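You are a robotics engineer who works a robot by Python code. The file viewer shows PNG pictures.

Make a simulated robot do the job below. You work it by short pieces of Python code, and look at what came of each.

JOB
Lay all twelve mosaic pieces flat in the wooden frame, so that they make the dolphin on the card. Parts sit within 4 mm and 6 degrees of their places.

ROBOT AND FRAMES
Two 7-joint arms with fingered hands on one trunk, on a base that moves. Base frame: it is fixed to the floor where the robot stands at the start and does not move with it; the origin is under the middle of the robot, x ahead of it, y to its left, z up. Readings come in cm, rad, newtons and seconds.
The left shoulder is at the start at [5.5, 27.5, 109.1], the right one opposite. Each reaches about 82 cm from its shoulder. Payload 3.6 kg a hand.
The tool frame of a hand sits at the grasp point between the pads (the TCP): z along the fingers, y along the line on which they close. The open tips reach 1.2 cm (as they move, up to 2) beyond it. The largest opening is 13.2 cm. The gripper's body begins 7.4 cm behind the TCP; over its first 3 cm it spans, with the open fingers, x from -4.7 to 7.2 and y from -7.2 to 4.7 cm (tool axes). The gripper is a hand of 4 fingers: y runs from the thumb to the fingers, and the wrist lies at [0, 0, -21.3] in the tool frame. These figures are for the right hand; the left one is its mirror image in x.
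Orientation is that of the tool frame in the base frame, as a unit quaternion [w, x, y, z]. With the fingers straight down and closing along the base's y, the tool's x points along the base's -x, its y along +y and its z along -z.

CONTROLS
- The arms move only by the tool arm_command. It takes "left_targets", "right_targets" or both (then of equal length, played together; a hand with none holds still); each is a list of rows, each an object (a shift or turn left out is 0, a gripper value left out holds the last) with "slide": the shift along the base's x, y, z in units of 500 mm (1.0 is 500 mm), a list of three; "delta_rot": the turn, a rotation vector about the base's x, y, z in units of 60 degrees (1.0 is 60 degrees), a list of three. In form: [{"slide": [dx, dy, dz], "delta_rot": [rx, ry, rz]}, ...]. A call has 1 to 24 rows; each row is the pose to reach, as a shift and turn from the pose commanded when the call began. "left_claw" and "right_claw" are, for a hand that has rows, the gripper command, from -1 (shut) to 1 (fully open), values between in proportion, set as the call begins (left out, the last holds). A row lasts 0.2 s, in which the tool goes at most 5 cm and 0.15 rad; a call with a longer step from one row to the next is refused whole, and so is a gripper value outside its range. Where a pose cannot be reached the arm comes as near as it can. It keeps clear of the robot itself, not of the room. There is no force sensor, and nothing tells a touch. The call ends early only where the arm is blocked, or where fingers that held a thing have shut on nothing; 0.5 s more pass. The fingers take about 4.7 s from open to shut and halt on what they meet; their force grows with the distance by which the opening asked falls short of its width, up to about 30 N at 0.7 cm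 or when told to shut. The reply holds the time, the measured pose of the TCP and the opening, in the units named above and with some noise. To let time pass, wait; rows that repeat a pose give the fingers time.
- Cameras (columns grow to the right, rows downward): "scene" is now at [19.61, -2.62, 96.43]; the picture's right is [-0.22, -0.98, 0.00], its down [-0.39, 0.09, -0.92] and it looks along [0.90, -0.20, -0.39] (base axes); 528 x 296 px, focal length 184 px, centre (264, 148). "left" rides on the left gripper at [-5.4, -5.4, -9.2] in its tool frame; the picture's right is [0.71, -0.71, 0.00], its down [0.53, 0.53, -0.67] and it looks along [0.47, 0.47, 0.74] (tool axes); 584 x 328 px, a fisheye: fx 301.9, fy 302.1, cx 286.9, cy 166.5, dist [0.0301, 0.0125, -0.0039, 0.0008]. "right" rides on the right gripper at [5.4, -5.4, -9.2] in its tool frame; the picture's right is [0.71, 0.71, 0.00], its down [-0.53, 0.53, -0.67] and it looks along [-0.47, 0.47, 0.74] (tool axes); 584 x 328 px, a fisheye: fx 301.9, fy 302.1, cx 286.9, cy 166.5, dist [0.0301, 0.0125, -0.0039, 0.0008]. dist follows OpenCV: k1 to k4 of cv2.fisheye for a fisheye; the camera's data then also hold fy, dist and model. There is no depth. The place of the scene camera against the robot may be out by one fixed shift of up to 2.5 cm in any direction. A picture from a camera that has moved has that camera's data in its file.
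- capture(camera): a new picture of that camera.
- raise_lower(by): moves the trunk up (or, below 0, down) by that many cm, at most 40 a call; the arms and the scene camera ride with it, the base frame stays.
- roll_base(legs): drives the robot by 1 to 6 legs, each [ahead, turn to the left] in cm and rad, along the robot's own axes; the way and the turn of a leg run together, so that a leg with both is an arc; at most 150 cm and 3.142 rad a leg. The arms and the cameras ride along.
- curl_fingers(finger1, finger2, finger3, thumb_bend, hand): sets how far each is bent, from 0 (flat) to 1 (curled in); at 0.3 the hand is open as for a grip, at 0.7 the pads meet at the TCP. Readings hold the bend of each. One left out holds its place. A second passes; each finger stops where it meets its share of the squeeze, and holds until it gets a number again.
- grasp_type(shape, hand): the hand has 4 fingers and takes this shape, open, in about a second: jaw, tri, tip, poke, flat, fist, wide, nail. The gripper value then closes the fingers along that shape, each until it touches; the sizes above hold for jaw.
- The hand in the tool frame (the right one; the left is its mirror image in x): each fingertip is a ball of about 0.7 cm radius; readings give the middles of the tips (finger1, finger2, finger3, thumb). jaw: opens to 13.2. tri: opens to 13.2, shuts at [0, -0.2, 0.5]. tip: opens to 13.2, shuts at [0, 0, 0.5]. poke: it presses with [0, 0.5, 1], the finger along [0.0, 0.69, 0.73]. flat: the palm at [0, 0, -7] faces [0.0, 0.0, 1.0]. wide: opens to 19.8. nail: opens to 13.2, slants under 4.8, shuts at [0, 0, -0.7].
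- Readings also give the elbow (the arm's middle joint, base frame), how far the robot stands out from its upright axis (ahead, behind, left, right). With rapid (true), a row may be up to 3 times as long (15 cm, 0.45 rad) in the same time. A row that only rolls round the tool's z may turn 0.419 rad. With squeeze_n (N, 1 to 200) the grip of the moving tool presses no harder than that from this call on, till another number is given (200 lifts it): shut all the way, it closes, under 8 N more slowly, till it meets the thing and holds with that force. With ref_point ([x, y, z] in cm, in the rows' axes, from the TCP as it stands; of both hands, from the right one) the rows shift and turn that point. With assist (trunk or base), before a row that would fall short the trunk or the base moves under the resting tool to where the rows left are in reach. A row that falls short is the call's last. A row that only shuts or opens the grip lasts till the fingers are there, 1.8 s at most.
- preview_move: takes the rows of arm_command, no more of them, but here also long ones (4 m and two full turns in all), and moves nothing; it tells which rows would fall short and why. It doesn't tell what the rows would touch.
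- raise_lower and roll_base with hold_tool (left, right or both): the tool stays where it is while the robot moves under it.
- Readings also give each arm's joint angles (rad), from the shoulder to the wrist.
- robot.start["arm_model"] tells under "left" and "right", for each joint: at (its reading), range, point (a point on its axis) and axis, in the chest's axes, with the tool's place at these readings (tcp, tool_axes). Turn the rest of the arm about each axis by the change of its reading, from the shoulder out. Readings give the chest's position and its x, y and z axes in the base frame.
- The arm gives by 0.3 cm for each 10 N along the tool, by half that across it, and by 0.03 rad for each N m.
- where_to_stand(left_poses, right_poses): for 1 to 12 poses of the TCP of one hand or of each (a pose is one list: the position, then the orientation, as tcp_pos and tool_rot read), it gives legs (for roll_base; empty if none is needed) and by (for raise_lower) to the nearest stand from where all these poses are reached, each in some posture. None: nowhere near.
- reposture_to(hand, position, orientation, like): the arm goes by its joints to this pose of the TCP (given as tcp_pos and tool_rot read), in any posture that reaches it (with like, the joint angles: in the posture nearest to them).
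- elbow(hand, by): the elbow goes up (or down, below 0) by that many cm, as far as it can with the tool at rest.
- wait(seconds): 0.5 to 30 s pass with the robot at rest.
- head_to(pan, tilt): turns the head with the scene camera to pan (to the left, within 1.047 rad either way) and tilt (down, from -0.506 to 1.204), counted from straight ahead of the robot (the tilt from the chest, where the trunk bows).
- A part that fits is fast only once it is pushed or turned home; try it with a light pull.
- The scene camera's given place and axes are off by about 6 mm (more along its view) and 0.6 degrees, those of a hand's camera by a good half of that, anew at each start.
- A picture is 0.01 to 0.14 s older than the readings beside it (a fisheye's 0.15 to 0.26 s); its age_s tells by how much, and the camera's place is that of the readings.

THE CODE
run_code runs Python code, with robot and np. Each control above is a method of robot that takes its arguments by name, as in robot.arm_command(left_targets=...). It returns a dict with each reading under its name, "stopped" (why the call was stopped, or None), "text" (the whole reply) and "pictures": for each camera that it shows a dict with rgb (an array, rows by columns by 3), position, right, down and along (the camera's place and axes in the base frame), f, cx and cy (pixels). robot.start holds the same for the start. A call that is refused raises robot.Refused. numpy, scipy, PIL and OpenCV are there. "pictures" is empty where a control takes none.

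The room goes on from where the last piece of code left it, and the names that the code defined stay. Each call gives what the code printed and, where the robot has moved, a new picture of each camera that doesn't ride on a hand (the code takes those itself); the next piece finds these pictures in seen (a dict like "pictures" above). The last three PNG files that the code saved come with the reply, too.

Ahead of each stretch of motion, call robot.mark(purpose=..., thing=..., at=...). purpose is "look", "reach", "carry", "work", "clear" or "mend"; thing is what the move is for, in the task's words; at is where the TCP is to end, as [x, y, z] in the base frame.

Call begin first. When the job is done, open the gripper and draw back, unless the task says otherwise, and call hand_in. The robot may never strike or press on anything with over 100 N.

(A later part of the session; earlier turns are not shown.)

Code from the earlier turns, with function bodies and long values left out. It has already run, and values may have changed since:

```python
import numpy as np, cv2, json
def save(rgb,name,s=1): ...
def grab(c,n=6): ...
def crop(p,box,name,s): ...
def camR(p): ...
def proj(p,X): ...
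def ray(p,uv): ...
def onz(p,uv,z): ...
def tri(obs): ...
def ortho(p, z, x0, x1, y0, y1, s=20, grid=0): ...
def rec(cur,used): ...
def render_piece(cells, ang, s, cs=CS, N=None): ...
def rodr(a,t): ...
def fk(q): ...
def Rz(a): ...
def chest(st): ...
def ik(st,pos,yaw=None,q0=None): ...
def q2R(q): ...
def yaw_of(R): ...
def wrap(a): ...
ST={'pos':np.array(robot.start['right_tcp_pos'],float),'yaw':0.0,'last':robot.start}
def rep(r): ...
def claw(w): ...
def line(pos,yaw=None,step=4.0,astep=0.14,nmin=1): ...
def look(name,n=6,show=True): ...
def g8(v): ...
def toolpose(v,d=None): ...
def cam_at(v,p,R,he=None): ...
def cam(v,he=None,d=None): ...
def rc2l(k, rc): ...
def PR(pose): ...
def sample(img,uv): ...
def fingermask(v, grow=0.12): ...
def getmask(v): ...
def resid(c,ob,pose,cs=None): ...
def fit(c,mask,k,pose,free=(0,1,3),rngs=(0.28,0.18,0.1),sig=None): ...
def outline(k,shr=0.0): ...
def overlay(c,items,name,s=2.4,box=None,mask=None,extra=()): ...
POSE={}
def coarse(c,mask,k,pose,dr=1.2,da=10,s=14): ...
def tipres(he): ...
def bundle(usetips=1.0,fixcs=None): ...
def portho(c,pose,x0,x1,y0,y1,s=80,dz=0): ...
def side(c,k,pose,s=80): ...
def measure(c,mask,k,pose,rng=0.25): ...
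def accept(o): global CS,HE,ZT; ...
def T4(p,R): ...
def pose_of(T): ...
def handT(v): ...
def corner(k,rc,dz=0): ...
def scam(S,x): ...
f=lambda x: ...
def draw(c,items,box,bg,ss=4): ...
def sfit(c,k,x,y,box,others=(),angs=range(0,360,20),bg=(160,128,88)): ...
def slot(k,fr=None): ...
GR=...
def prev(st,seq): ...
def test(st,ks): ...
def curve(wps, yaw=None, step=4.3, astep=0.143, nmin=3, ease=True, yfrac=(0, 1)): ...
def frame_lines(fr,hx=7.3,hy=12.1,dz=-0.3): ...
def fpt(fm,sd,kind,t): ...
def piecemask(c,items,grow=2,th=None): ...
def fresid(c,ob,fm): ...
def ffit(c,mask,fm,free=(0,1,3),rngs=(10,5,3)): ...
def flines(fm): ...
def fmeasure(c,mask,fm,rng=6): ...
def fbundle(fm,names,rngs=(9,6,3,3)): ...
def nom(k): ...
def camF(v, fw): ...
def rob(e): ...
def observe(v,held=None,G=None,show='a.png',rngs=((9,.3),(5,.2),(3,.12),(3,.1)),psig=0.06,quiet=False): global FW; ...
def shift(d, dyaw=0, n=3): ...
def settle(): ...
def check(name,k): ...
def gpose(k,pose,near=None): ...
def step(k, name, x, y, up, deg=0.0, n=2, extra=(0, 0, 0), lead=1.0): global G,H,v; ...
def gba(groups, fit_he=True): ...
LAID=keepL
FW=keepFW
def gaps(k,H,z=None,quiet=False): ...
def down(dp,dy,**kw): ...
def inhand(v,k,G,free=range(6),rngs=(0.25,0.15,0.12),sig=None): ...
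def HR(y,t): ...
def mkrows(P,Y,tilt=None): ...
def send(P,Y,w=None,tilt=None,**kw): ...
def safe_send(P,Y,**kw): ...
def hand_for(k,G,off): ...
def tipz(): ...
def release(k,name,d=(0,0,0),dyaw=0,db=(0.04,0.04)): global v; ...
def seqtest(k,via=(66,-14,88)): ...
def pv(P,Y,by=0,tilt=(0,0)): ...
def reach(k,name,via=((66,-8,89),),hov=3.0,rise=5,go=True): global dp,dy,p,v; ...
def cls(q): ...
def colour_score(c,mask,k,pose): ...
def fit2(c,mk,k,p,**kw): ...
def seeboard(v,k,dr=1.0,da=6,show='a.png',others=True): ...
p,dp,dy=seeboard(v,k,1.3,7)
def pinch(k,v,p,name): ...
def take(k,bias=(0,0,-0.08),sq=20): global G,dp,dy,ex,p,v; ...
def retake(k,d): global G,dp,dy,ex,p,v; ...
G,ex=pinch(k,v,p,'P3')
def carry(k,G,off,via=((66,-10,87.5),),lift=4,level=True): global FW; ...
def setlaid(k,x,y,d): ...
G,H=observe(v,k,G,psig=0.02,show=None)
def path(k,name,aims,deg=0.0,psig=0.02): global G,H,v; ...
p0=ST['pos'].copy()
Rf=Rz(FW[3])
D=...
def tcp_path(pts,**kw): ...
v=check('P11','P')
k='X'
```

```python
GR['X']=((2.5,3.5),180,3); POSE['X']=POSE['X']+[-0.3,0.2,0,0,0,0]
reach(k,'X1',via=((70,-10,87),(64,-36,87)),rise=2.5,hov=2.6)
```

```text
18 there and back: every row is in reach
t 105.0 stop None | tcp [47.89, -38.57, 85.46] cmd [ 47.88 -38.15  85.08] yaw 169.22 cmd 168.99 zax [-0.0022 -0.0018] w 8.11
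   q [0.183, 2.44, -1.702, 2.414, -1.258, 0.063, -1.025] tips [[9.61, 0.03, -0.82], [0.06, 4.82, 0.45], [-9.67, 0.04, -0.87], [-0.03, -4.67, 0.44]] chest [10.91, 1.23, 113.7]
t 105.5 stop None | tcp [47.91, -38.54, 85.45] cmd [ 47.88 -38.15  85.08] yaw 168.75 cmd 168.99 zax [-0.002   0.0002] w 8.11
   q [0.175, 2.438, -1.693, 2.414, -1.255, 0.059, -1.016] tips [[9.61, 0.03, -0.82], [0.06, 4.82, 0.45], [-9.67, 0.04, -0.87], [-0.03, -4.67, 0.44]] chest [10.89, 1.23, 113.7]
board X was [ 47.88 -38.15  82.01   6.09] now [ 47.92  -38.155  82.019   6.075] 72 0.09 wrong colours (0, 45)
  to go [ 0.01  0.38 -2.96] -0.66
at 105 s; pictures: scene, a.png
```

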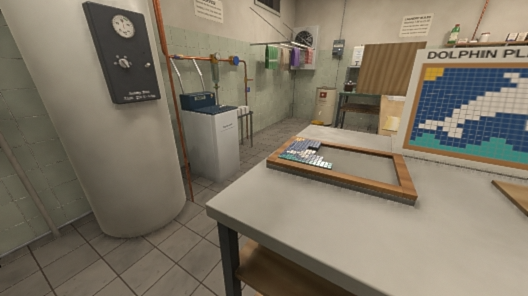

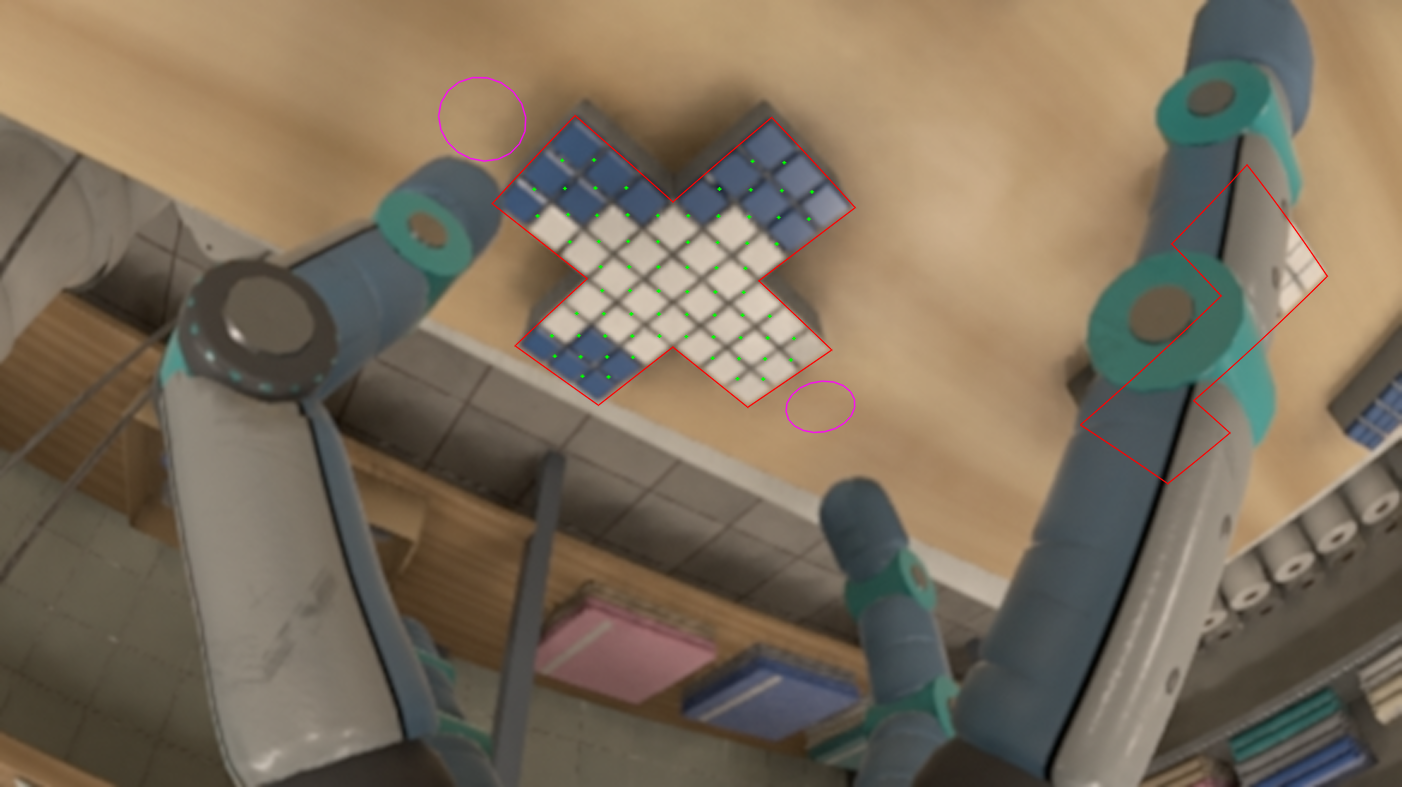

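```python
def take(k,bias=(0,0,0),sq=20):
    global v,p,dp,dy,G,ex
    POSE[k]=p; down(dp+bias,dy,squeeze_n=sq); settle()
    v=look(k+'2',show=False); p,dp,dy=seeboard(v,k,0,others=False); POSE[k]=p
    dl=Rz(-ST['yaw'])@dp; print('  left over, hand axes',np.round(dl,2))
    if abs(dl[0])>0.27 or abs(dl[1])>0.35 or not -0.15<dp[2]<0.12: print('NOT PINCHED'); return False
    G,ex=pinch(k,v,p,k+'3'); return True
take(k)
```

```text
t 106.7 stop None | tcp [47.89, -38.15, 82.31] cmd [ 47.89 -37.76  82.12] yaw 168.29 cmd 168.32 zax [-0.0022 -0.0018] w 8.11
   q [-0.37, 2.332, -1.271, 2.384, -1.098, -0.185, -1.031] tips [[9.61, 0.03, -0.82], [0.06, 4.82, 0.45], [-9.67, 0.04, -0.87], [-0.03, -4.67, 0.44]] chest [10.91, 1.22, 113.69]
t 107.2 stop None | tcp [47.87, -38.16, 82.34] cmd [ 47.89 -37.76  82.12] yaw 168.29 cmd 168.32 zax [-0.0022 -0.0018] w 8.11
   q [-0.368, 2.332, -1.272, 2.384, -1.098, -0.185, -1.031] tips [[9.61, 0.03, -0.82], [0.06, 4.82, 0.45], [-9.67, 0.04, -0.87], [-0.03, -4.67, 0.44]] chest [10.89, 1.23, 113.69]
board X was [ 47.92 -38.16  82.02   6.08] now [ 47.714 -38.284  82.085   6.083] 71 0.14 wrong colours (0, 45)
  to go [-0.16 -0.12  0.22] 0.22
  left over, hand axes [0.13 0.15 0.22]
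NOT PINCHED
at 107 s; pictures: scene, a.png
```

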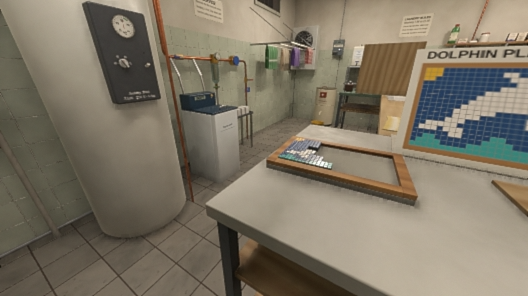

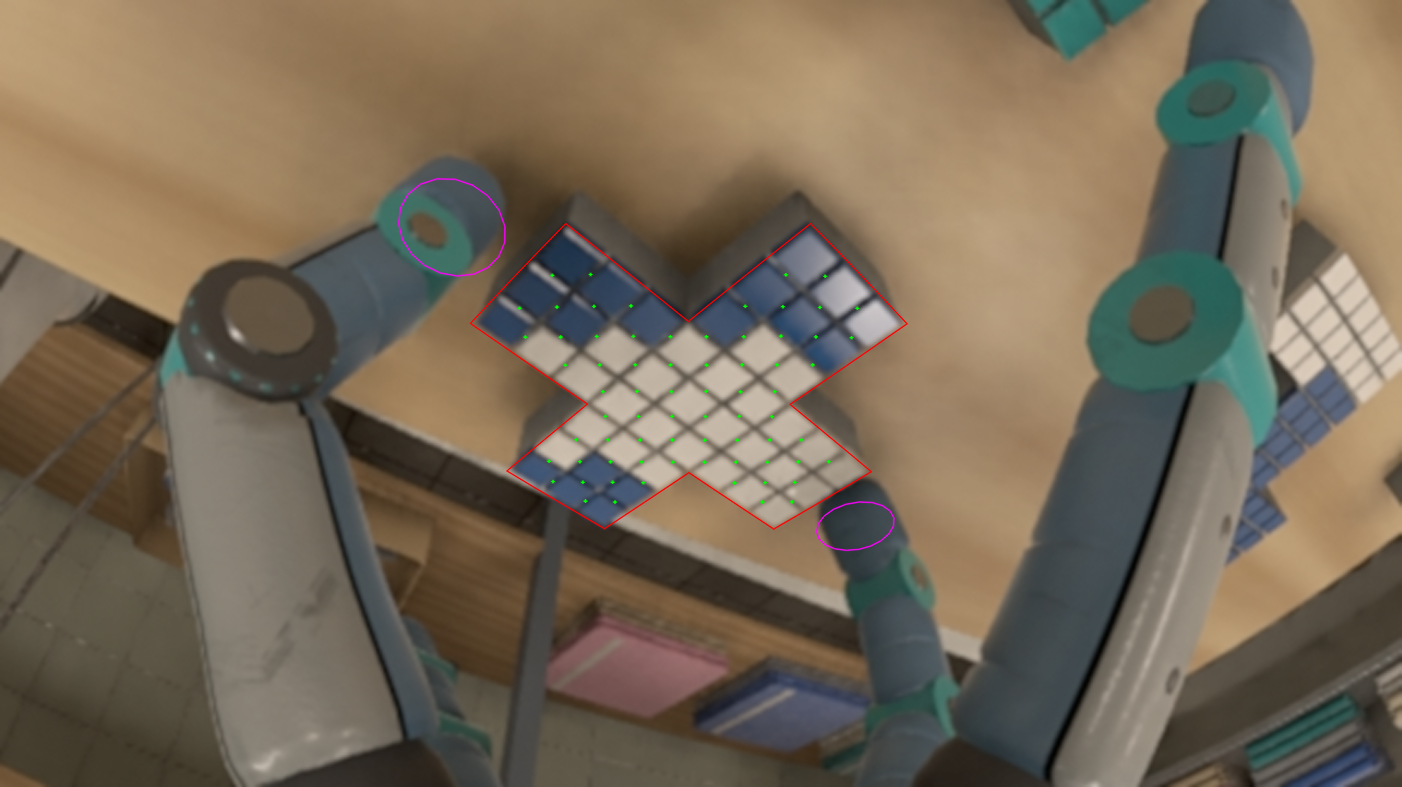

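```python
def retake(k,d):
    global v,p,dp,dy,G,ex
    send([ST['pos']+np.array(d)*0.6,ST['pos']+d],[ST['yaw']]*2); settle()
    v=look(k+'2b',show=False); p,dp,dy=seeboard(v,k,0,others=False); POSE[k]=p
    dl=Rz(-ST['yaw'])@dp; print('  left over, hand axes',np.round(dl,2))
    if abs(dl[0])>0.27 or abs(dl[1])>0.35 or not -0.15<dp[2]<0.12: print('NOT PINCHED'); return False
    G,ex=pinch(k,v,p,k+'3'); return True
retake(k,dp+[0,0,0.02])
```

```text
t 108.1 stop None | tcp [47.97, -38.29, 82.67] cmd [ 47.74 -37.89  82.36] yaw 168.29 cmd 168.32 zax [-0.0022 -0.0018] w 8.11
   q [-0.346, 2.34, -1.3, 2.389, -1.127, -0.182, -1.014] tips [[9.61, 0.03, -0.82], [0.06, 4.82, 0.45], [-9.67, 0.04, -0.87], [-0.03, -4.67, 0.44]] chest [10.9, 1.23, 113.69]
t 108.6 stop None | tcp [47.95, -38.29, 82.68] cmd [ 47.74 -37.89  82.36] yaw 168.29 cmd 168.32 zax [-0.0022 -0.0018] w 8.11
   q [-0.346, 2.34, -1.3, 2.391, -1.127, -0.182, -1.012] tips [[9.61, 0.03, -0.82], [0.06, 4.82, 0.45], [-9.67, 0.04, -0.87], [-0.03, -4.67, 0.44]] chest [10.89, 1.23, 113.69]
board X was [ 47.71 -38.28  82.09   6.08] now [ 47.97  -38.325  82.118   6.083] 72 0.13 wrong colours (0, 45)
  to go [ 0.02 -0.03 -0.09] 0.23
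  left over, hand axes [-0.03  0.03 -0.09]
t 109.7 stop None | tcp [47.95, -38.29, 82.69] cmd [ 47.74 -37.89  82.36] yaw 168.29 cmd 168.32 zax [-0.0022 -0.0018] w 9.59
   q [-0.344, 2.34, -1.302, 2.391, -1.127, -0.182, -1.012] tips [[10.01, 0.02, -1.4], [0.0, 3.51, 0.6], [-9.97, 0.04, -1.39], [0.02, -4.35, 0.43]] chest [10.89, 1.23, 113.69]
t 110.2 stop None | tcp [47.96, -38.28, 82.68] cmd [ 47.74 -37.89  82.36] yaw 168.29 cmd 168.32 zax [-0.0022 -0.0018] w 9.56
   q [-0.346, 2.34, -1.3, 2.391, -1.126, -0.182, -1.014] tips [[10.01, 0.02, -1.4], [-0.05, 3.7, 0.53], [-9.97, 0.04, -1.39], [0.02, -4.35, 0.43]] chest [10.89, 1.23, 113.69]
tip gap minus width 0.95 [0.0, 0.52, 0.0, 0.48]
held X in hand [-0.028 -0.206 -0.557 -3.139 -0.005  0.002] 66 0.13 wrong colours (0, 43)
at 110 s; pictures: scene, a.png, b.png
```

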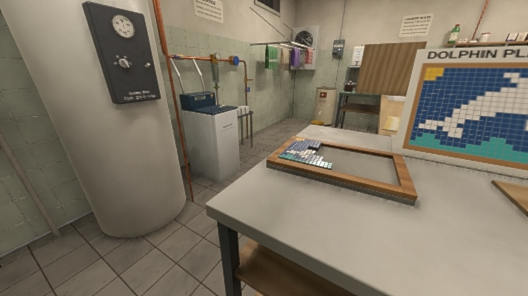

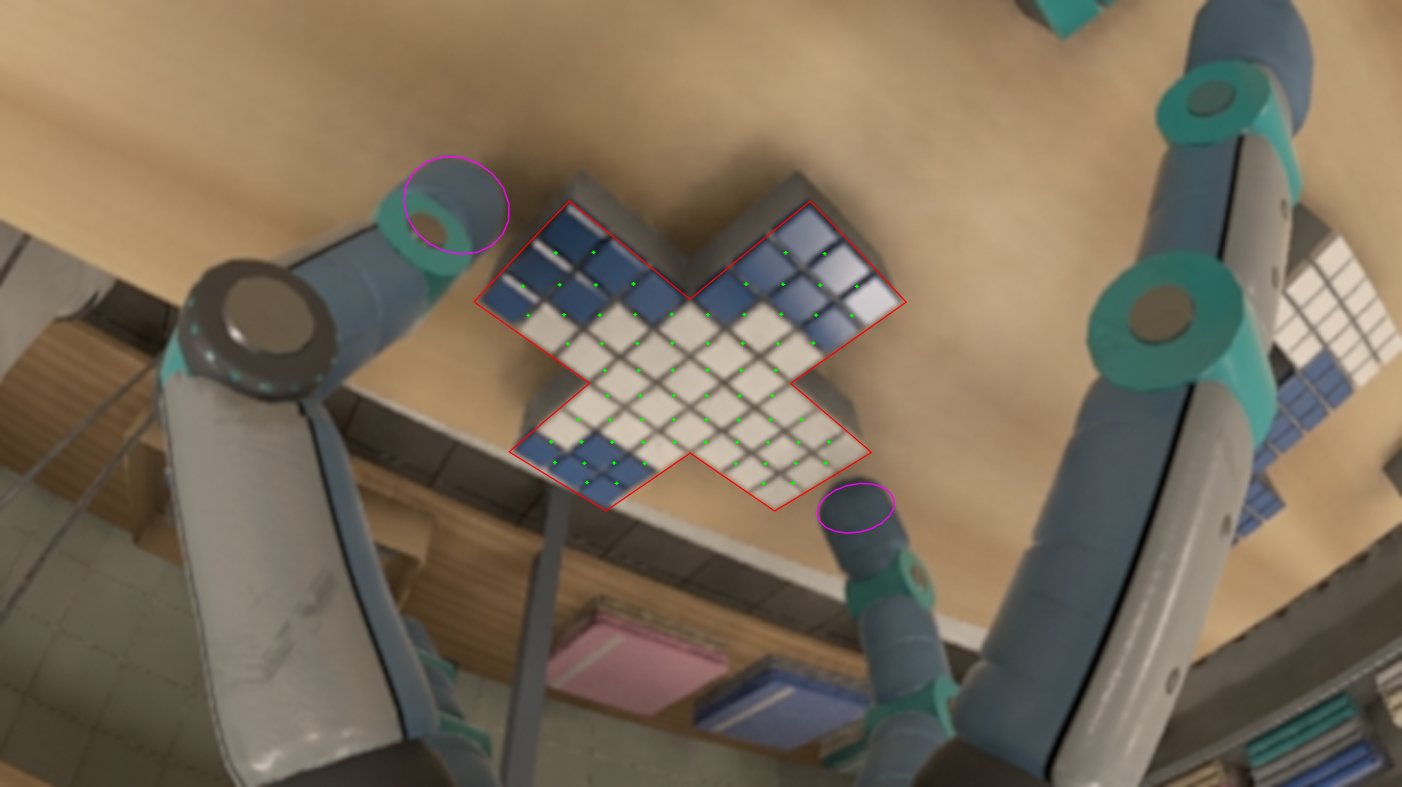

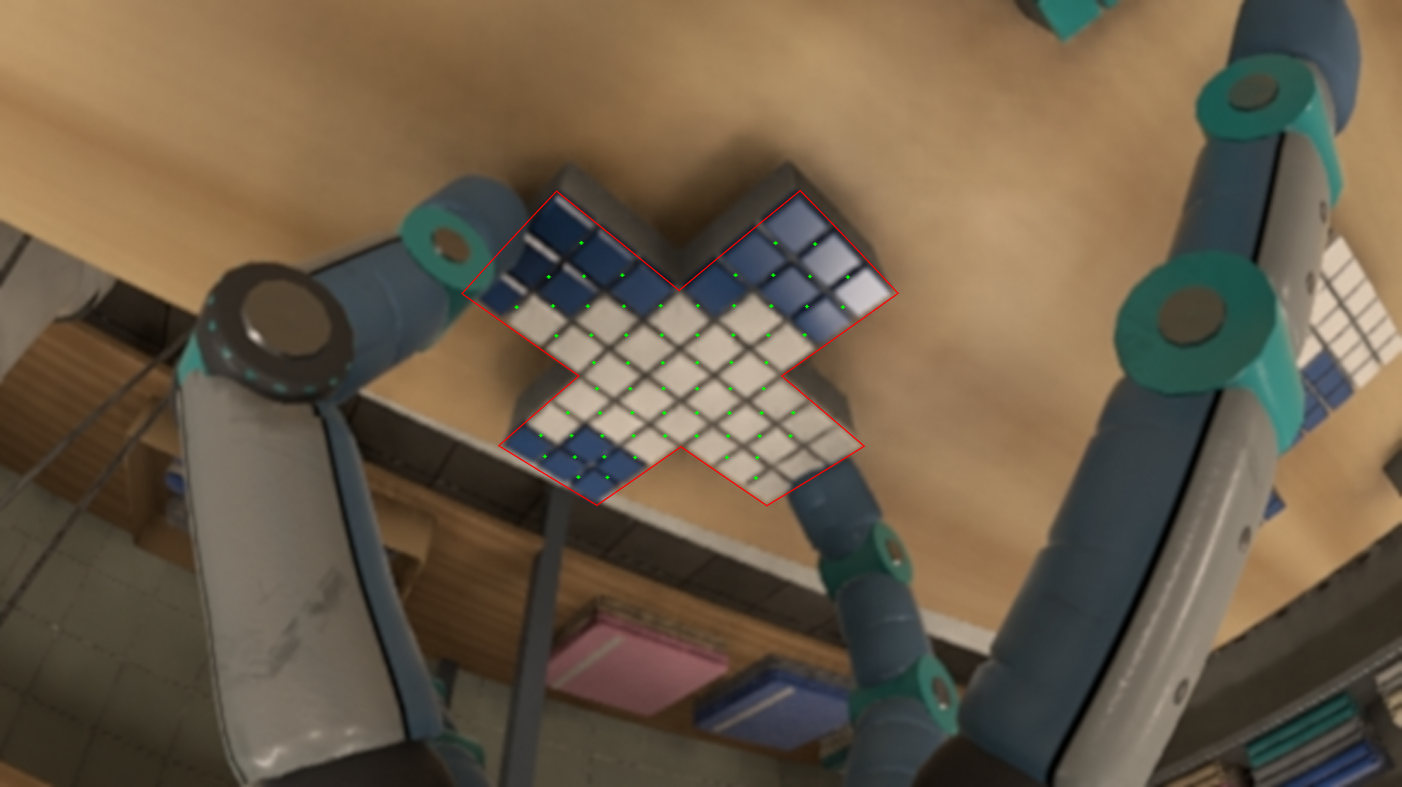

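```python
FCMD=np.array([69.17,16.72,81.93,0.039,0,0])
carry(k,G,[-0.04,-0.05,1.9],via=((63,-36,87),(70,-10,87.5)),level=False,lift=4)
FW=np.array([69.17,16.25,82.03,0.036,0,0])
v=look('X4',show=False); G,H=observe(v,k,G,psig=0.02); gaps(k,H); tipz()
```

```text
19 [[0.0, 0.0, 0.5], [0.07, 0.01, 1.41], [2.44, 0.3, 3.15], [6.99, 0.86, 4.27]]
t 114.6 stop None | tcp [70.07, 19.63, 84.97] cmd [70.17 20.11 84.79] yaw -177.94 cmd 182.08 zax [-0.008  -0.0001] w 9.55
   q [1.206, 0.7, -1.065, 1.143, -1.799, 1.536, -0.25] tips [[10.13, 0.01, -1.46], [-0.05, 3.7, 0.53], [-9.97, 0.04, -1.39], [-0.06, -4.17, 0.52]] chest [10.98, 1.35, 113.69]
t 115.1 stop None | tcp [70.08, 19.6, 84.99] cmd [70.17 20.11 84.79] yaw -177.94 cmd 182.08 zax [-0.006  -0.0001] w 9.55
   q [1.206, 0.703, -1.065, 1.147, -1.799, 1.534, -0.248] tips [[10.13, 0.01, -1.46], [-0.05, 3.7, 0.53], [-9.97, 0.04, -1.39], [-0.06, -4.17, 0.52]] chest [10.97, 1.35, 113.69]
held X in hand [-0.036 -0.193 -0.563 -3.139 -0.01  -0.006] 65 0.2 wrong colours (11, 43)
frame [69.121 16.266 82.106  0.038  0.001  0.001] sd [0.005 0.007 0.006 0.001] edges 162 rms 0.11
  laid I off mm 0.6 0.7 deg -0.03 n 33 rms 0.25
  laid T off mm -0.8 1.1 deg -0.07 n 5 rms 0.12
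  laid W off mm -1.1 1.2 deg -0.39 n 42 rms 0.20
  laid P off mm 0.4 1.2 deg 0.68 n 43 rms 0.13
  HELD X off mm -0.9 -1.1 up 19.2 deg 0.07 tilt 0.55 0.59
  tcp in frame [ 1.08   3.298  2.882  3.14  -0.001  0.005]
  gaps X {'far': {'P': 2.4}, 'near': {'W': 0.8}, 'left': {'P': 2.7, 'W': 2.9}, 'right': {}}
  tips in frame [[11.22, 3.27, 4.3], [1.02, -0.4, 2.36], [-8.88, 3.28, 4.32], [1.03, 7.47, 2.36]]
at 115 s; pictures: scene, a.png
```

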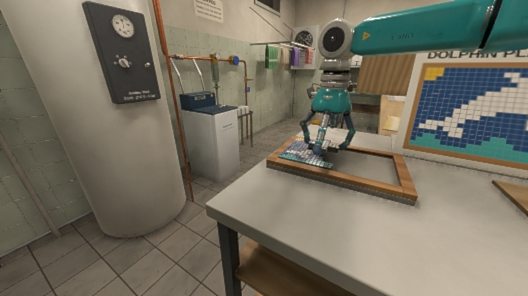

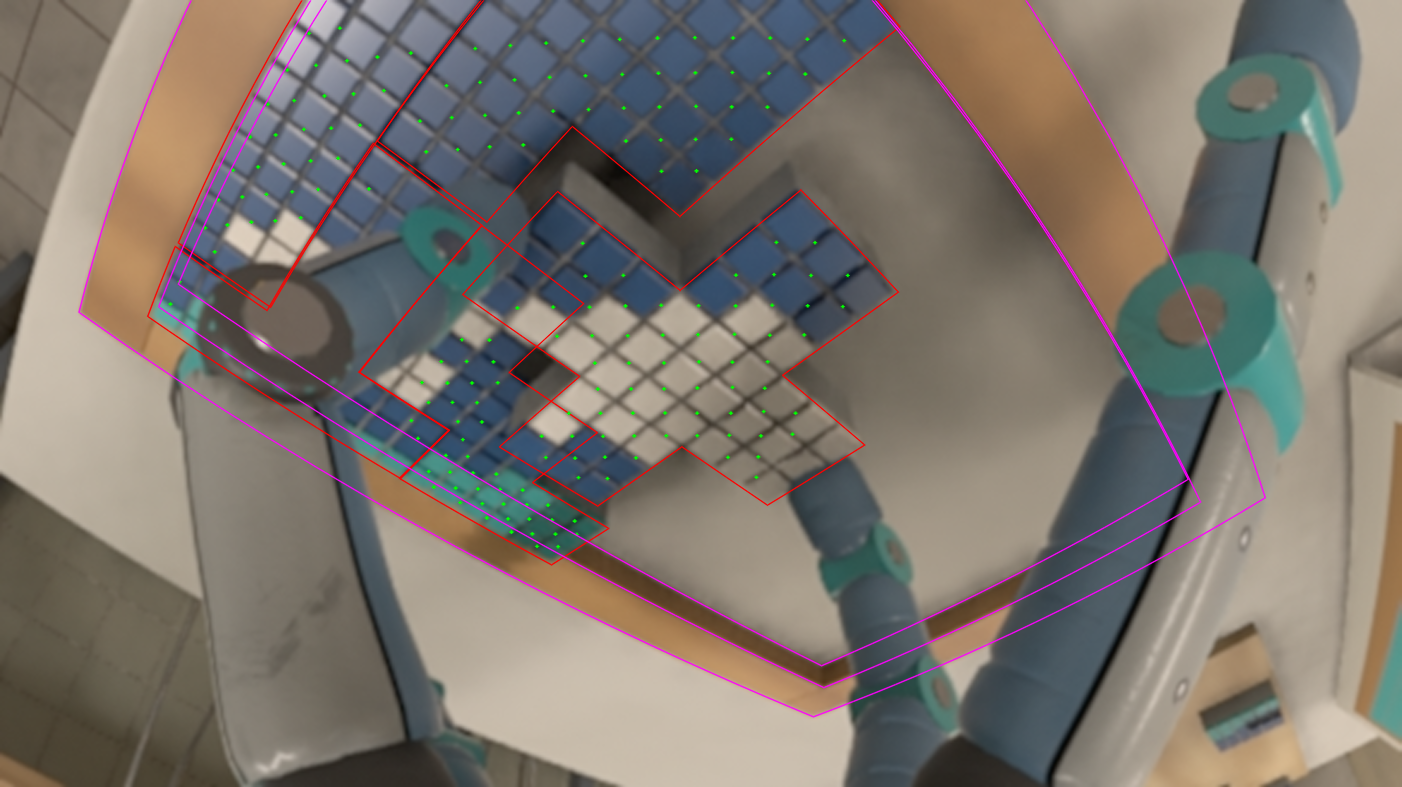

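```python
path(k,'X5',[(-0.3,-0.8,16.5),(-0.3,-0.7,13.5),(-0.3,-0.5,10.8),(-0.8,0.5,9),(-1.4,1.3,8.8)],deg=0.0,psig=0.03)
```

```text
t 116.4 stop None | tcp [70.1, 19.91, 83.92] cmd [70.11 20.34 83.75] yaw -178.05 cmd 182.01 zax [-0.006  -0.0001] w 9.54
   q [1.201, 0.679, -1.073, 1.117, -1.81, 1.517, -0.255] tips [[10.13, 0.01, -1.46], [-0.05, 3.7, 0.53], [-9.97, 0.04, -1.39], [-0.06, -4.17, 0.52]] chest [10.98, 1.34, 113.69]
t 116.9 stop None | tcp [70.1, 19.92, 83.93] cmd [70.11 20.34 83.75] yaw -178.05 cmd 182.01 zax [-0.006  -0.0001] w 9.54
   q [1.201, 0.679, -1.073, 1.117, -1.808, 1.517, -0.255] tips [[10.13, 0.01, -1.46], [-0.05, 3.7, 0.53], [-9.97, 0.04, -1.39], [-0.06, -4.17, 0.52]] chest [10.98, 1.34, 113.69]
held X in hand [-0.05  -0.168 -0.554  3.141 -0.011  0.002] 66 0.24 wrong colours (11, 42)
frame [69.247 16.176 82.077  0.038  0.001  0.001] sd [0.006 0.008 0.006 0.001] edges 146 rms 0.11
  laid I off mm 0.7 0.8 deg 0.03 n 29 rms 0.18
  laid T off mm -0.8 1.1 deg -0.08 n 4 rms 0.15
  laid W off mm -1.1 1.7 deg 0.30 n 51 rms 0.20
  laid P off mm 0.3 1.7 deg -0.05 n 45 rms 0.09
  HELD X off mm -1.6 2.8 up 8.9 deg -0.22 tilt 0.56 0.19
  tcp in frame [ 0.991  3.711  1.85   3.138 -0.001  0.005]
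asked mm [ -0.5   2.4 -10.4] -0.07 got [ -0.7   3.9 -10.2] -0.29
  gaps X {'far': {'P': 2.8}, 'near': {'W': 0.3}, 'left': {'P': -0.3, 'W': -0.3}, 'right': {}}
  tips in frame [[11.13, 3.67, 3.26], [0.92, 0.01, 1.32], [-8.97, 3.71, 3.29], [0.94, 7.88, 1.33]]
at 117 s; pictures: scene, a.png
```

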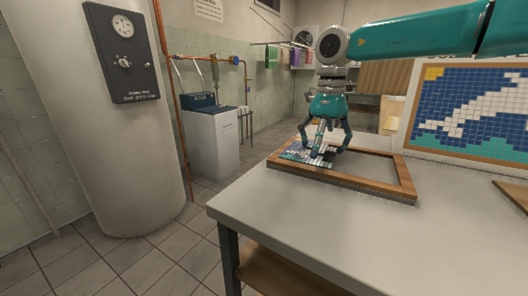

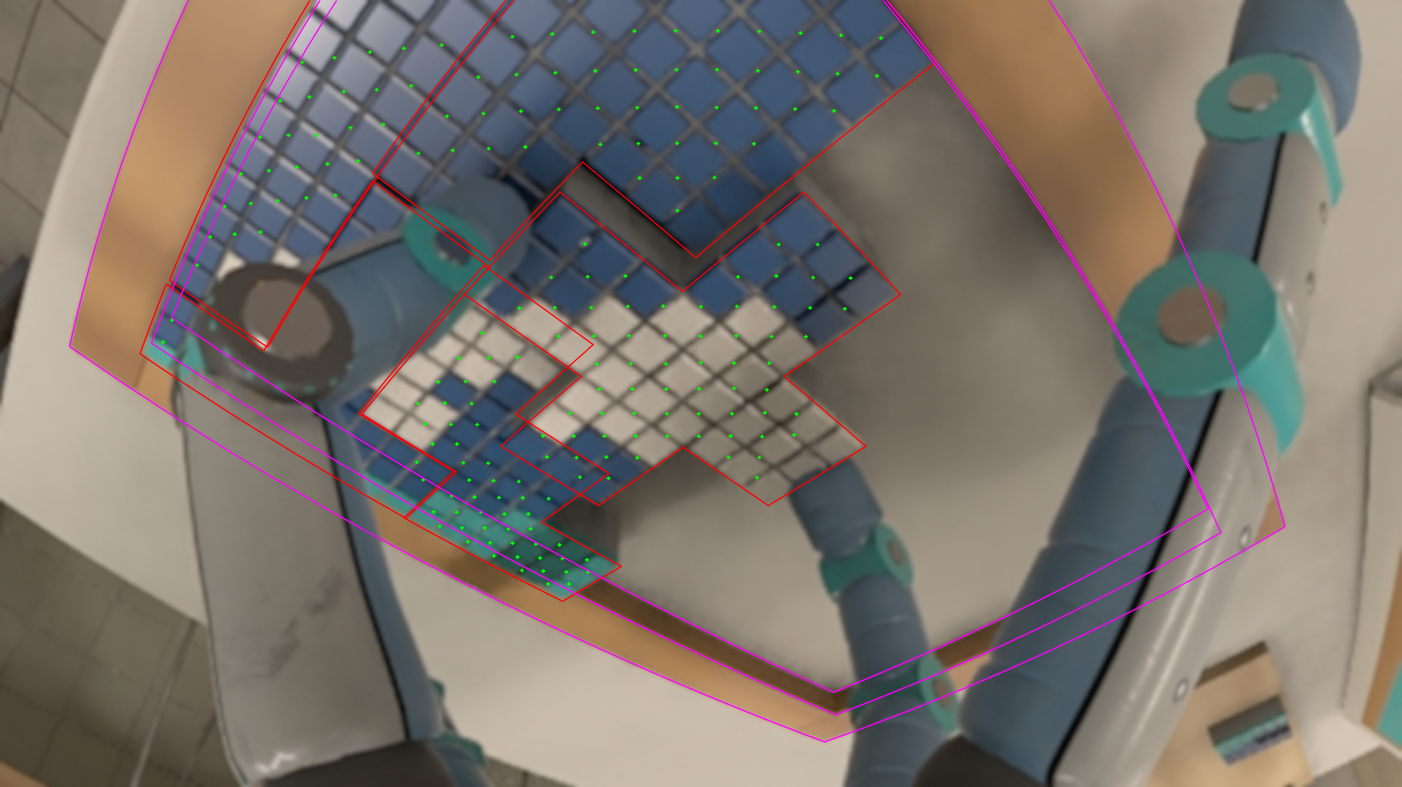

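```python
release(k,'X6',db=(0.03,0.03))
k='Y'
for a in (90,270):
    GR['Y']=((1,4.75),a,2); print(a,np.degrees(gpose('Y',POSE['Y'])[1]))
GR['Y']=((1,4.75),90,2)
reach(k,'Y1',via=((71,-10,87.5),(69,-42,87)),go=False)
```

```text
t 118.2 stop None | tcp [70.09, 19.88, 83.93] cmd [70.11 20.34 83.75] yaw -177.94 cmd 182.01 zax [-0.006  -0.0001] w 9.81
   q [1.199, 0.681, -1.073, 1.119, -1.808, 1.517, -0.255] tips [[10.13, 0.01, -1.46], [0.05, 4.29, 0.46], [-9.97, 0.04, -1.39], [-0.04, -4.77, 0.54]] chest [10.97, 1.34, 113.69]
frame [69.257 16.138 82.07   0.038  0.     0.001] sd [0.006 0.009 0.006 0.001] edges 147 rms 0.12
  laid I off mm 0.7 0.9 deg 0.17 n 20 rms 0.31
  laid T off mm -0.6 1.1 deg -0.31 n 4 rms 0.21
  laid W off mm -1.1 1.7 deg 0.38 n 72 rms 0.15
  laid P off mm 0.3 1.8 deg 0.01 n 47 rms 0.10
  laid X off mm -1.7 1.9 deg 0.04 n 72 rms 0.23
  tcp in frame [ 0.972  3.709  1.859  3.14  -0.     0.005]
  free fit X off mm -1.6 2.0 up 0.2 deg -0.00 tilt 0.16 0.01 72 0.21
  gaps X {'far': {'P': 3.0}, 'near': {'W': 0.2}, 'left': {'P': 0.9, 'W': 1.0}, 'right': {}}
90 194.4961606869251
270 374.4961606869251
21 there and back: every row is in reach
at 118 s; pictures: scene, a.png
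```

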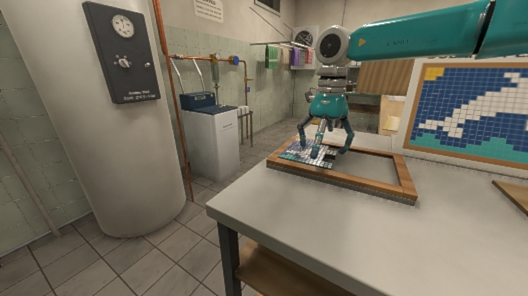

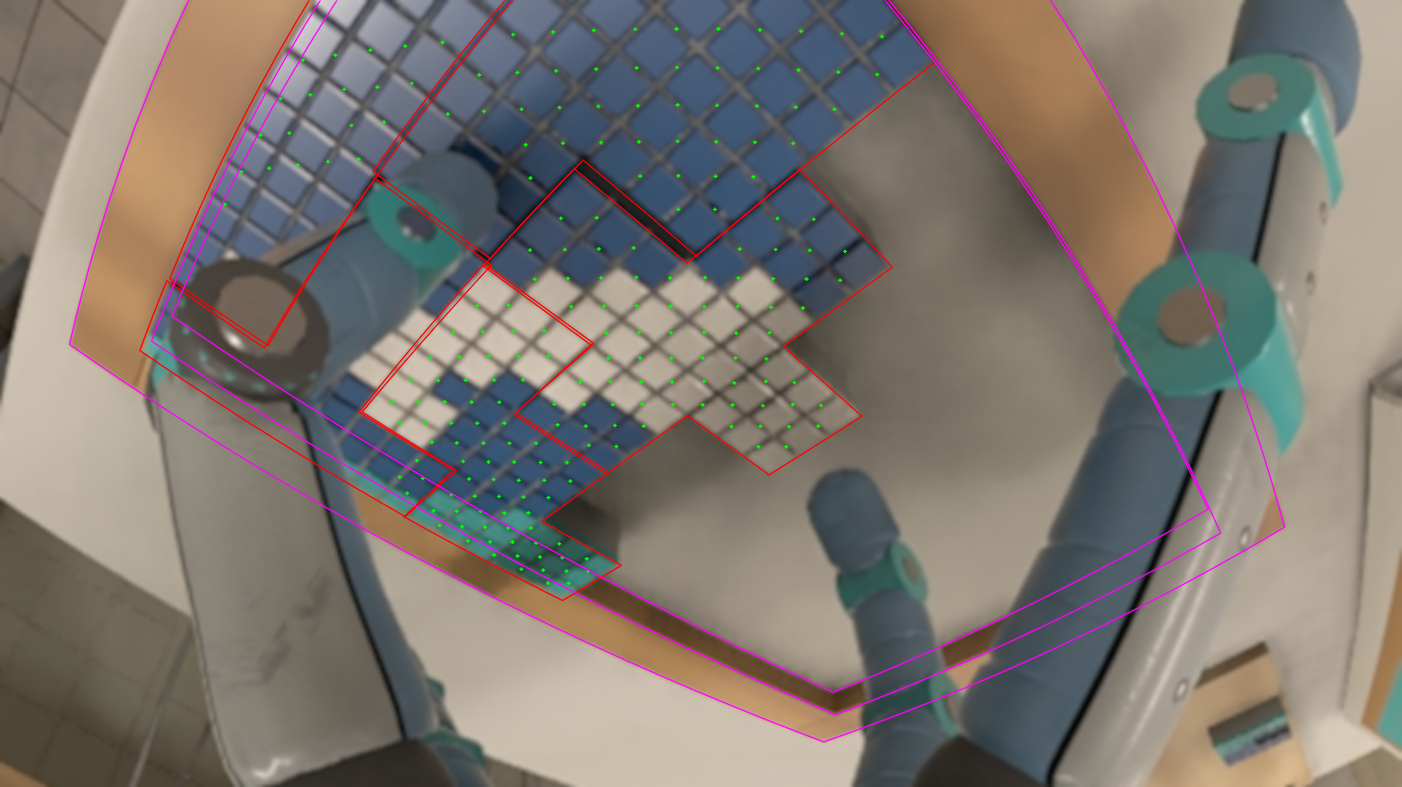

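```python
GR['Y']=((1,4.77),90,2)
reach(k,'Y1',via=((71,-10,87.5),(69,-42,87)),hov=2.4)
```

```text
21 there and back: every row is in reach
t 123.3 stop None | tcp [60.54, -60.03, 84.95] cmd [ 60.51 -59.64  84.88] yaw -165.75 cmd 194.50 zax [ 0.0002 -0.002 ] w 5.57
   q [0.677, 2.077, -2.257, 1.283, -0.014, 0.749, -2.787] tips [[9.46, 0.01, -0.9], [0.01, 3.45, 0.54], [-9.2, 0.06, -0.65], [0.05, -3.54, 0.55]] chest [10.93, 1.3, 113.69]
t 123.8 stop None | tcp [60.54, -60.02, 84.95] cmd [ 60.51 -59.64  84.88] yaw -165.75 cmd 194.50 zax [-0.0017 -0.0022] w 5.57
   q [0.677, 2.077, -2.257, 1.283, -0.014, 0.749, -2.787] tips [[9.46, 0.01, -0.9], [0.01, 3.45, 0.54], [-9.2, 0.06, -0.65], [0.05, -3.54, 0.55]] chest [10.93, 1.3, 113.69]
  (fit moved by a tile)
board Y was [ 60.63 -58.86  82.01   1.82] now [ 60.652 -58.808  82.056   1.824] 62 0.16 wrong colours (0, 40)
  to go [-0.01  0.44 -2.42] 0.27
at 124 s; pictures: scene, a.png
```

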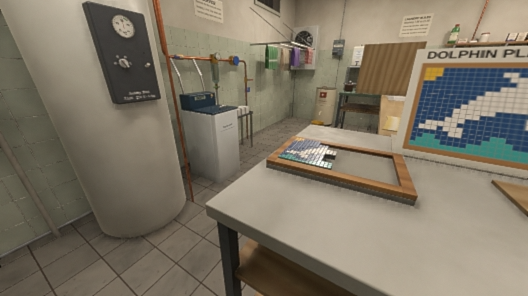

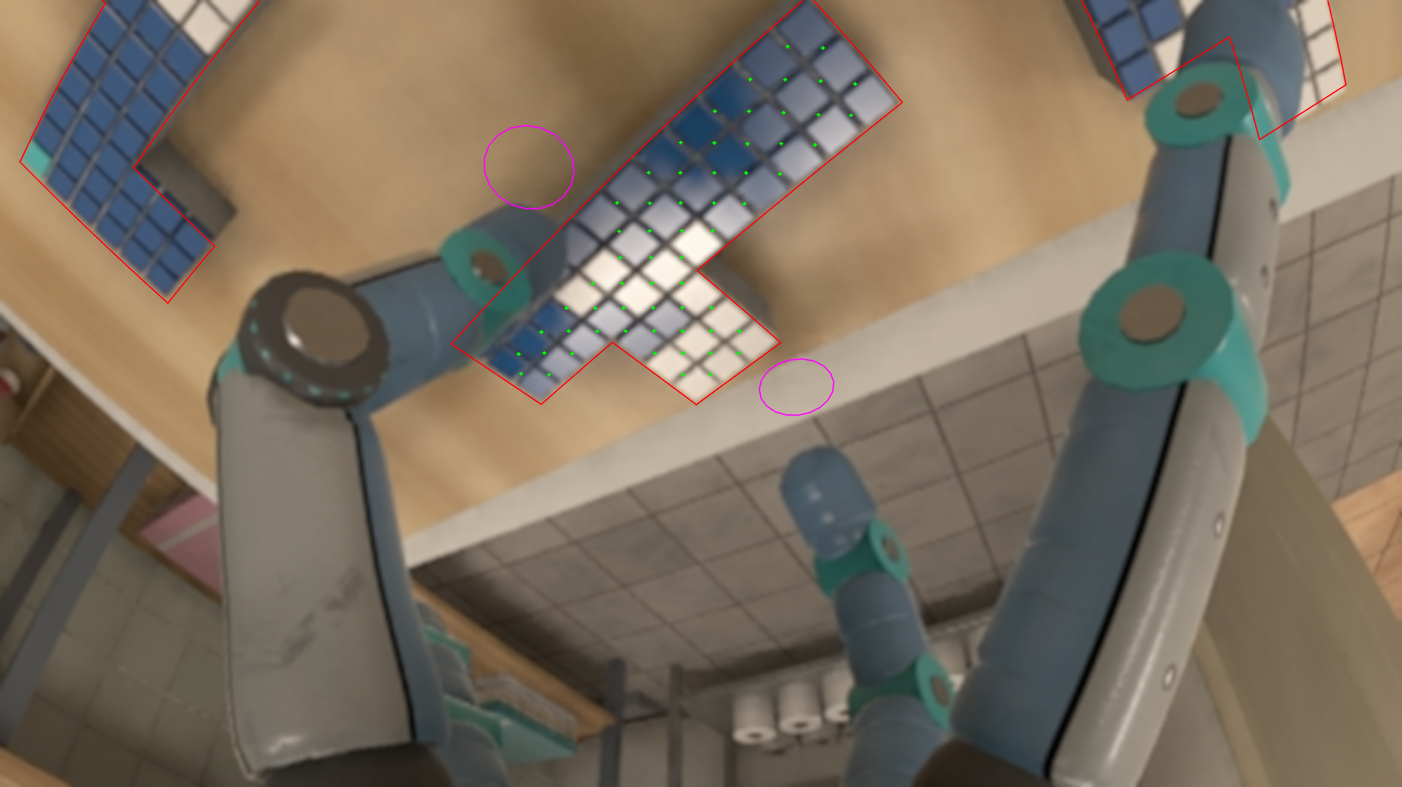

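```python
take(k,(0,0,0.07))
```

```text
t 125.2 stop None | tcp [60.56, -59.59, 82.65] cmd [ 60.5  -59.2   82.53] yaw -165.18 cmd 194.76 zax [-0.004  -0.0005] w 5.57
   q [0.684, 2.018, -2.306, 1.283, 0.066, 0.705, -2.84] tips [[9.46, 0.01, -0.9], [0.01, 3.45, 0.54], [-9.2, 0.06, -0.65], [0.05, -3.54, 0.55]] chest [10.85, 1.17, 113.79]
t 125.7 stop None | tcp [60.57, -59.6, 82.64] cmd [ 60.5  -59.2   82.53] yaw -165.18 cmd 194.76 zax [-0.0037 -0.0025] w 5.57
   q [0.684, 2.018, -2.306, 1.283, 0.066, 0.705, -2.84] tips [[9.46, 0.01, -0.9], [0.01, 3.45, 0.54], [-9.2, 0.06, -0.65], [0.05, -3.54, 0.55]] chest [10.86, 1.16, 113.79]
board Y was [ 60.65 -58.81  82.06   1.82] now [ 60.667 -58.913  82.066   1.825] 71 0.25 wrong colours (0, 45)
  to go [-0.02 -0.09 -0.1 ] -0.28
  left over, hand axes [ 0.05  0.08 -0.1 ]
t 126.9 stop None | tcp [60.57, -59.61, 82.64] cmd [ 60.5  -59.2   82.53] yaw -165.18 cmd 194.76 zax [-0.0037 -0.0025] w 9.3
   q [0.684, 2.018, -2.306, 1.283, 0.066, 0.705, -2.84] tips [[10.1, 0.04, -1.43], [0.01, 2.38, 0.59], [-9.2, 0.06, -0.65], [0.05, -3.13, 0.48]] chest [10.86, 1.16, 113.79]
t 127.4 stop None | tcp [60.57, -59.6, 82.63] cmd [ 60.5  -59.2   82.53] yaw -165.18 cmd 194.76 zax [-0.0037 -0.0025] w 9.2
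   q [0.684, 2.018, -2.306, 1.283, 0.066, 0.703, -2.84] tips [[10.1, 0.04, -1.43], [-0.02, 2.55, 0.54], [-9.2, 0.06, -0.65], [-0.02, -3.02, 0.3]] chest [10.86, 1.16, 113.79]
tip gap minus width 0.87 [0.0, 0.58, 0.09, 0.55]
held Y in hand [-0.268 -0.872 -0.528 -1.575 -0.02  -0.003] 62 0.24 wrong colours (0, 42)
at 127 s; pictures: scene, a.png, b.png
```

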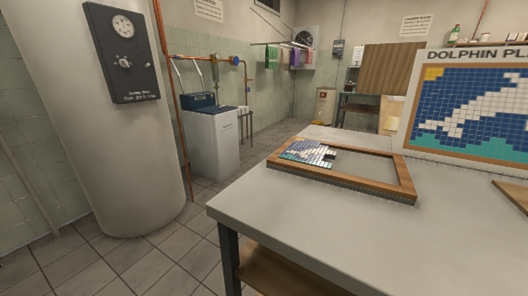

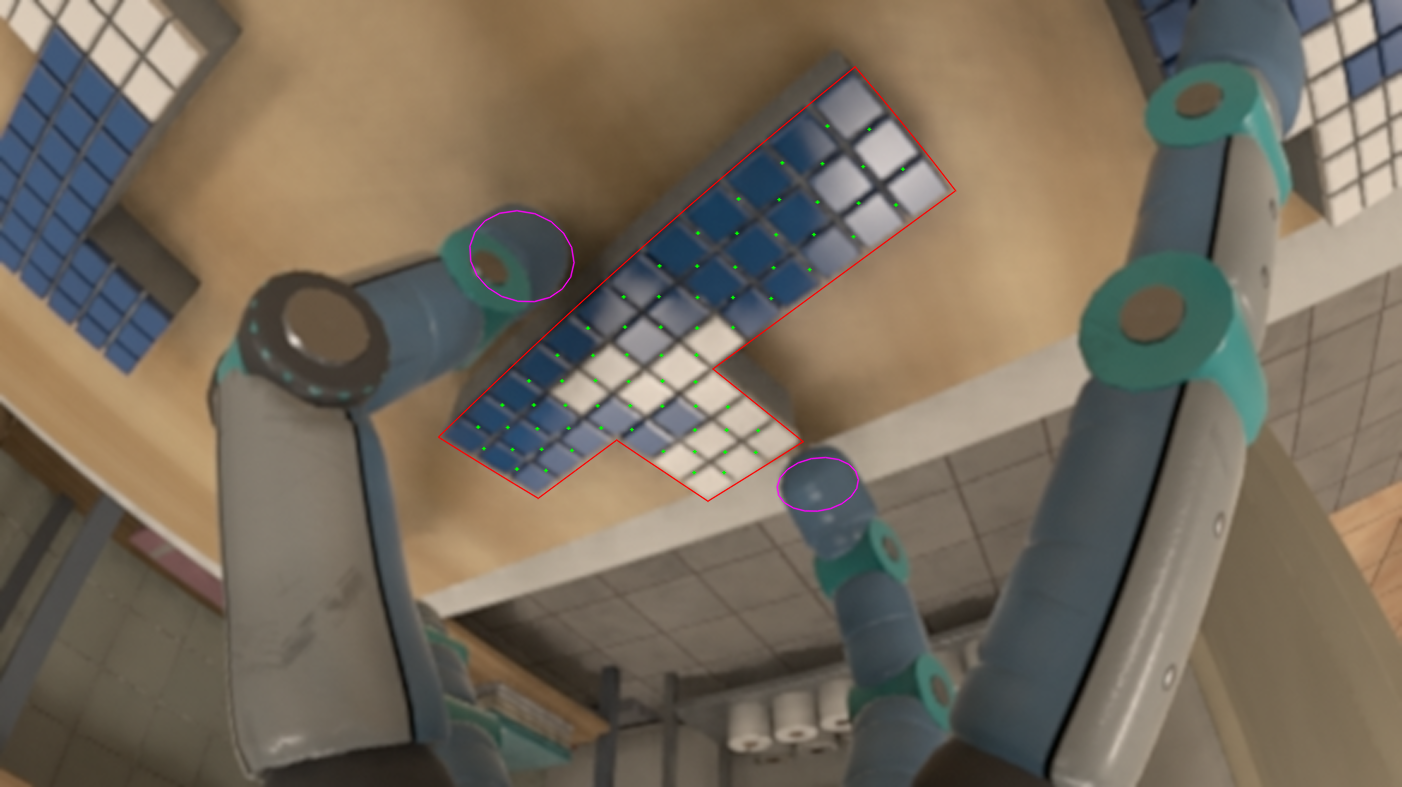

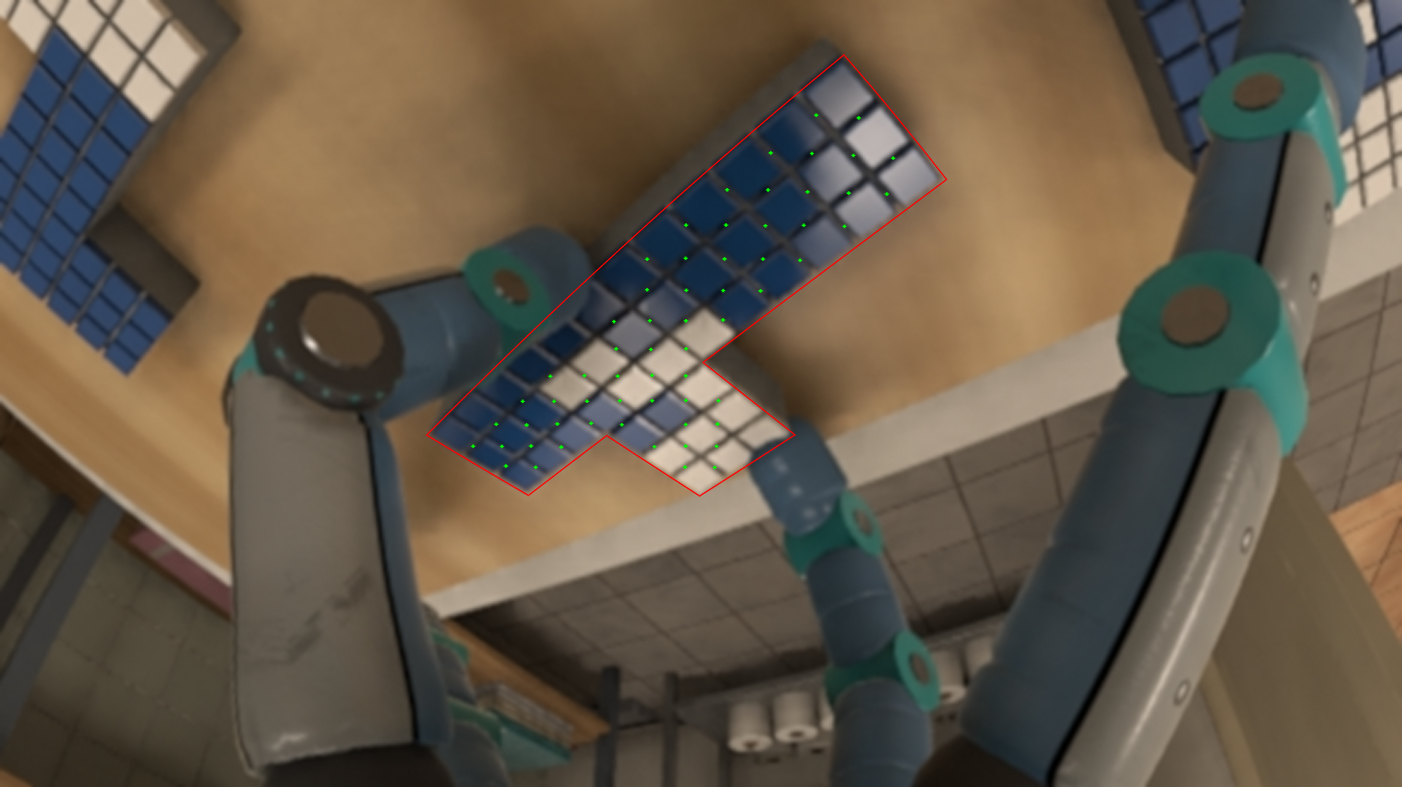

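```python
carry(k,G,[-0.08,0.0,2.0],via=((69,-42,87),(73,-10,87.5)),level=True,lift=4)
FW=np.array([69.17,16.25,82.03,0.036,0,0])
v=look('Y4',show=False); G,H=observe(v,k,G,psig=0.02); gaps(k,H); tipz()
```

```text
21 [[0.0, 0.0, 0.5], [0.03, 0.06, 1.4], [1.08, 2.19, 3.1], [3.11, 6.3, 4.06]]
t 132.5 stop None | tcp [73.71, 16.84, 85.12] cmd [73.72 17.4  84.88] yaw 92.76 cmd 92.49 zax [-0.0212  0.0009] w 9.2
   q [1.129, 0.698, -0.871, 1.058, -1.913, 1.616, 1.154] tips [[10.1, 0.04, -1.43], [0.03, 2.64, 0.58], [-9.29, -0.03, -0.56], [-0.02, -3.02, 0.3]] chest [11.04, 1.2, 113.76]
t 133.0 stop None | tcp [73.69, 16.84, 85.15] cmd [73.72 17.4  84.88] yaw 92.27 cmd 92.49 zax [-0.0227  0.0024] w 9.2
   q [1.129, 0.698, -0.871, 1.056, -1.913, 1.618, 1.162] tips [[10.1, 0.04, -1.43], [0.03, 2.64, 0.58], [-9.29, -0.03, -0.75], [-0.02, -3.02, 0.3]] chest [11.03, 1.2, 113.76]
held Y in hand [-0.269 -0.832 -0.496 -1.576 -0.033 -0.01 ] 64 0.15 wrong colours (0, 43)
frame [69.123 16.318 82.149  0.022  0.005 -0.002] sd [0.007 0.014 0.008 0.001] edges 81 rms 0.12
  laid I off mm 0.6 0.5 deg 0.09 n 39 rms 0.19
  laid T off mm -0.7 0.8 deg 0.14 n 54 rms 0.29
  laid W off mm -1.0 1.6 deg 0.51 n 39 rms 0.13
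  laid P off mm 0.3 1.8 deg 0.00 n 28 rms 0.10
  laid X off mm -1.7 1.9 deg -0.07 n 24 rms 0.13
  HELD Y off mm -1.1 -0.6 up 20.7 deg 0.69 tilt 0.49 -0.49
  tcp in frame [ 4.582  0.436  2.992  1.589 -0.002  0.024]
  gaps Y {'far': {'rim': 1.4}, 'near': {'X': 1.1}, 'left': {'P': 3.0, 'X': 3.4}, 'right': {}}
  tips in frame [[4.76, -9.66, 4.44], [1.93, 0.36, 2.48], [4.47, 9.73, 3.73], [7.59, 0.51, 2.62]]
at 133 s; pictures: scene, a.png
```

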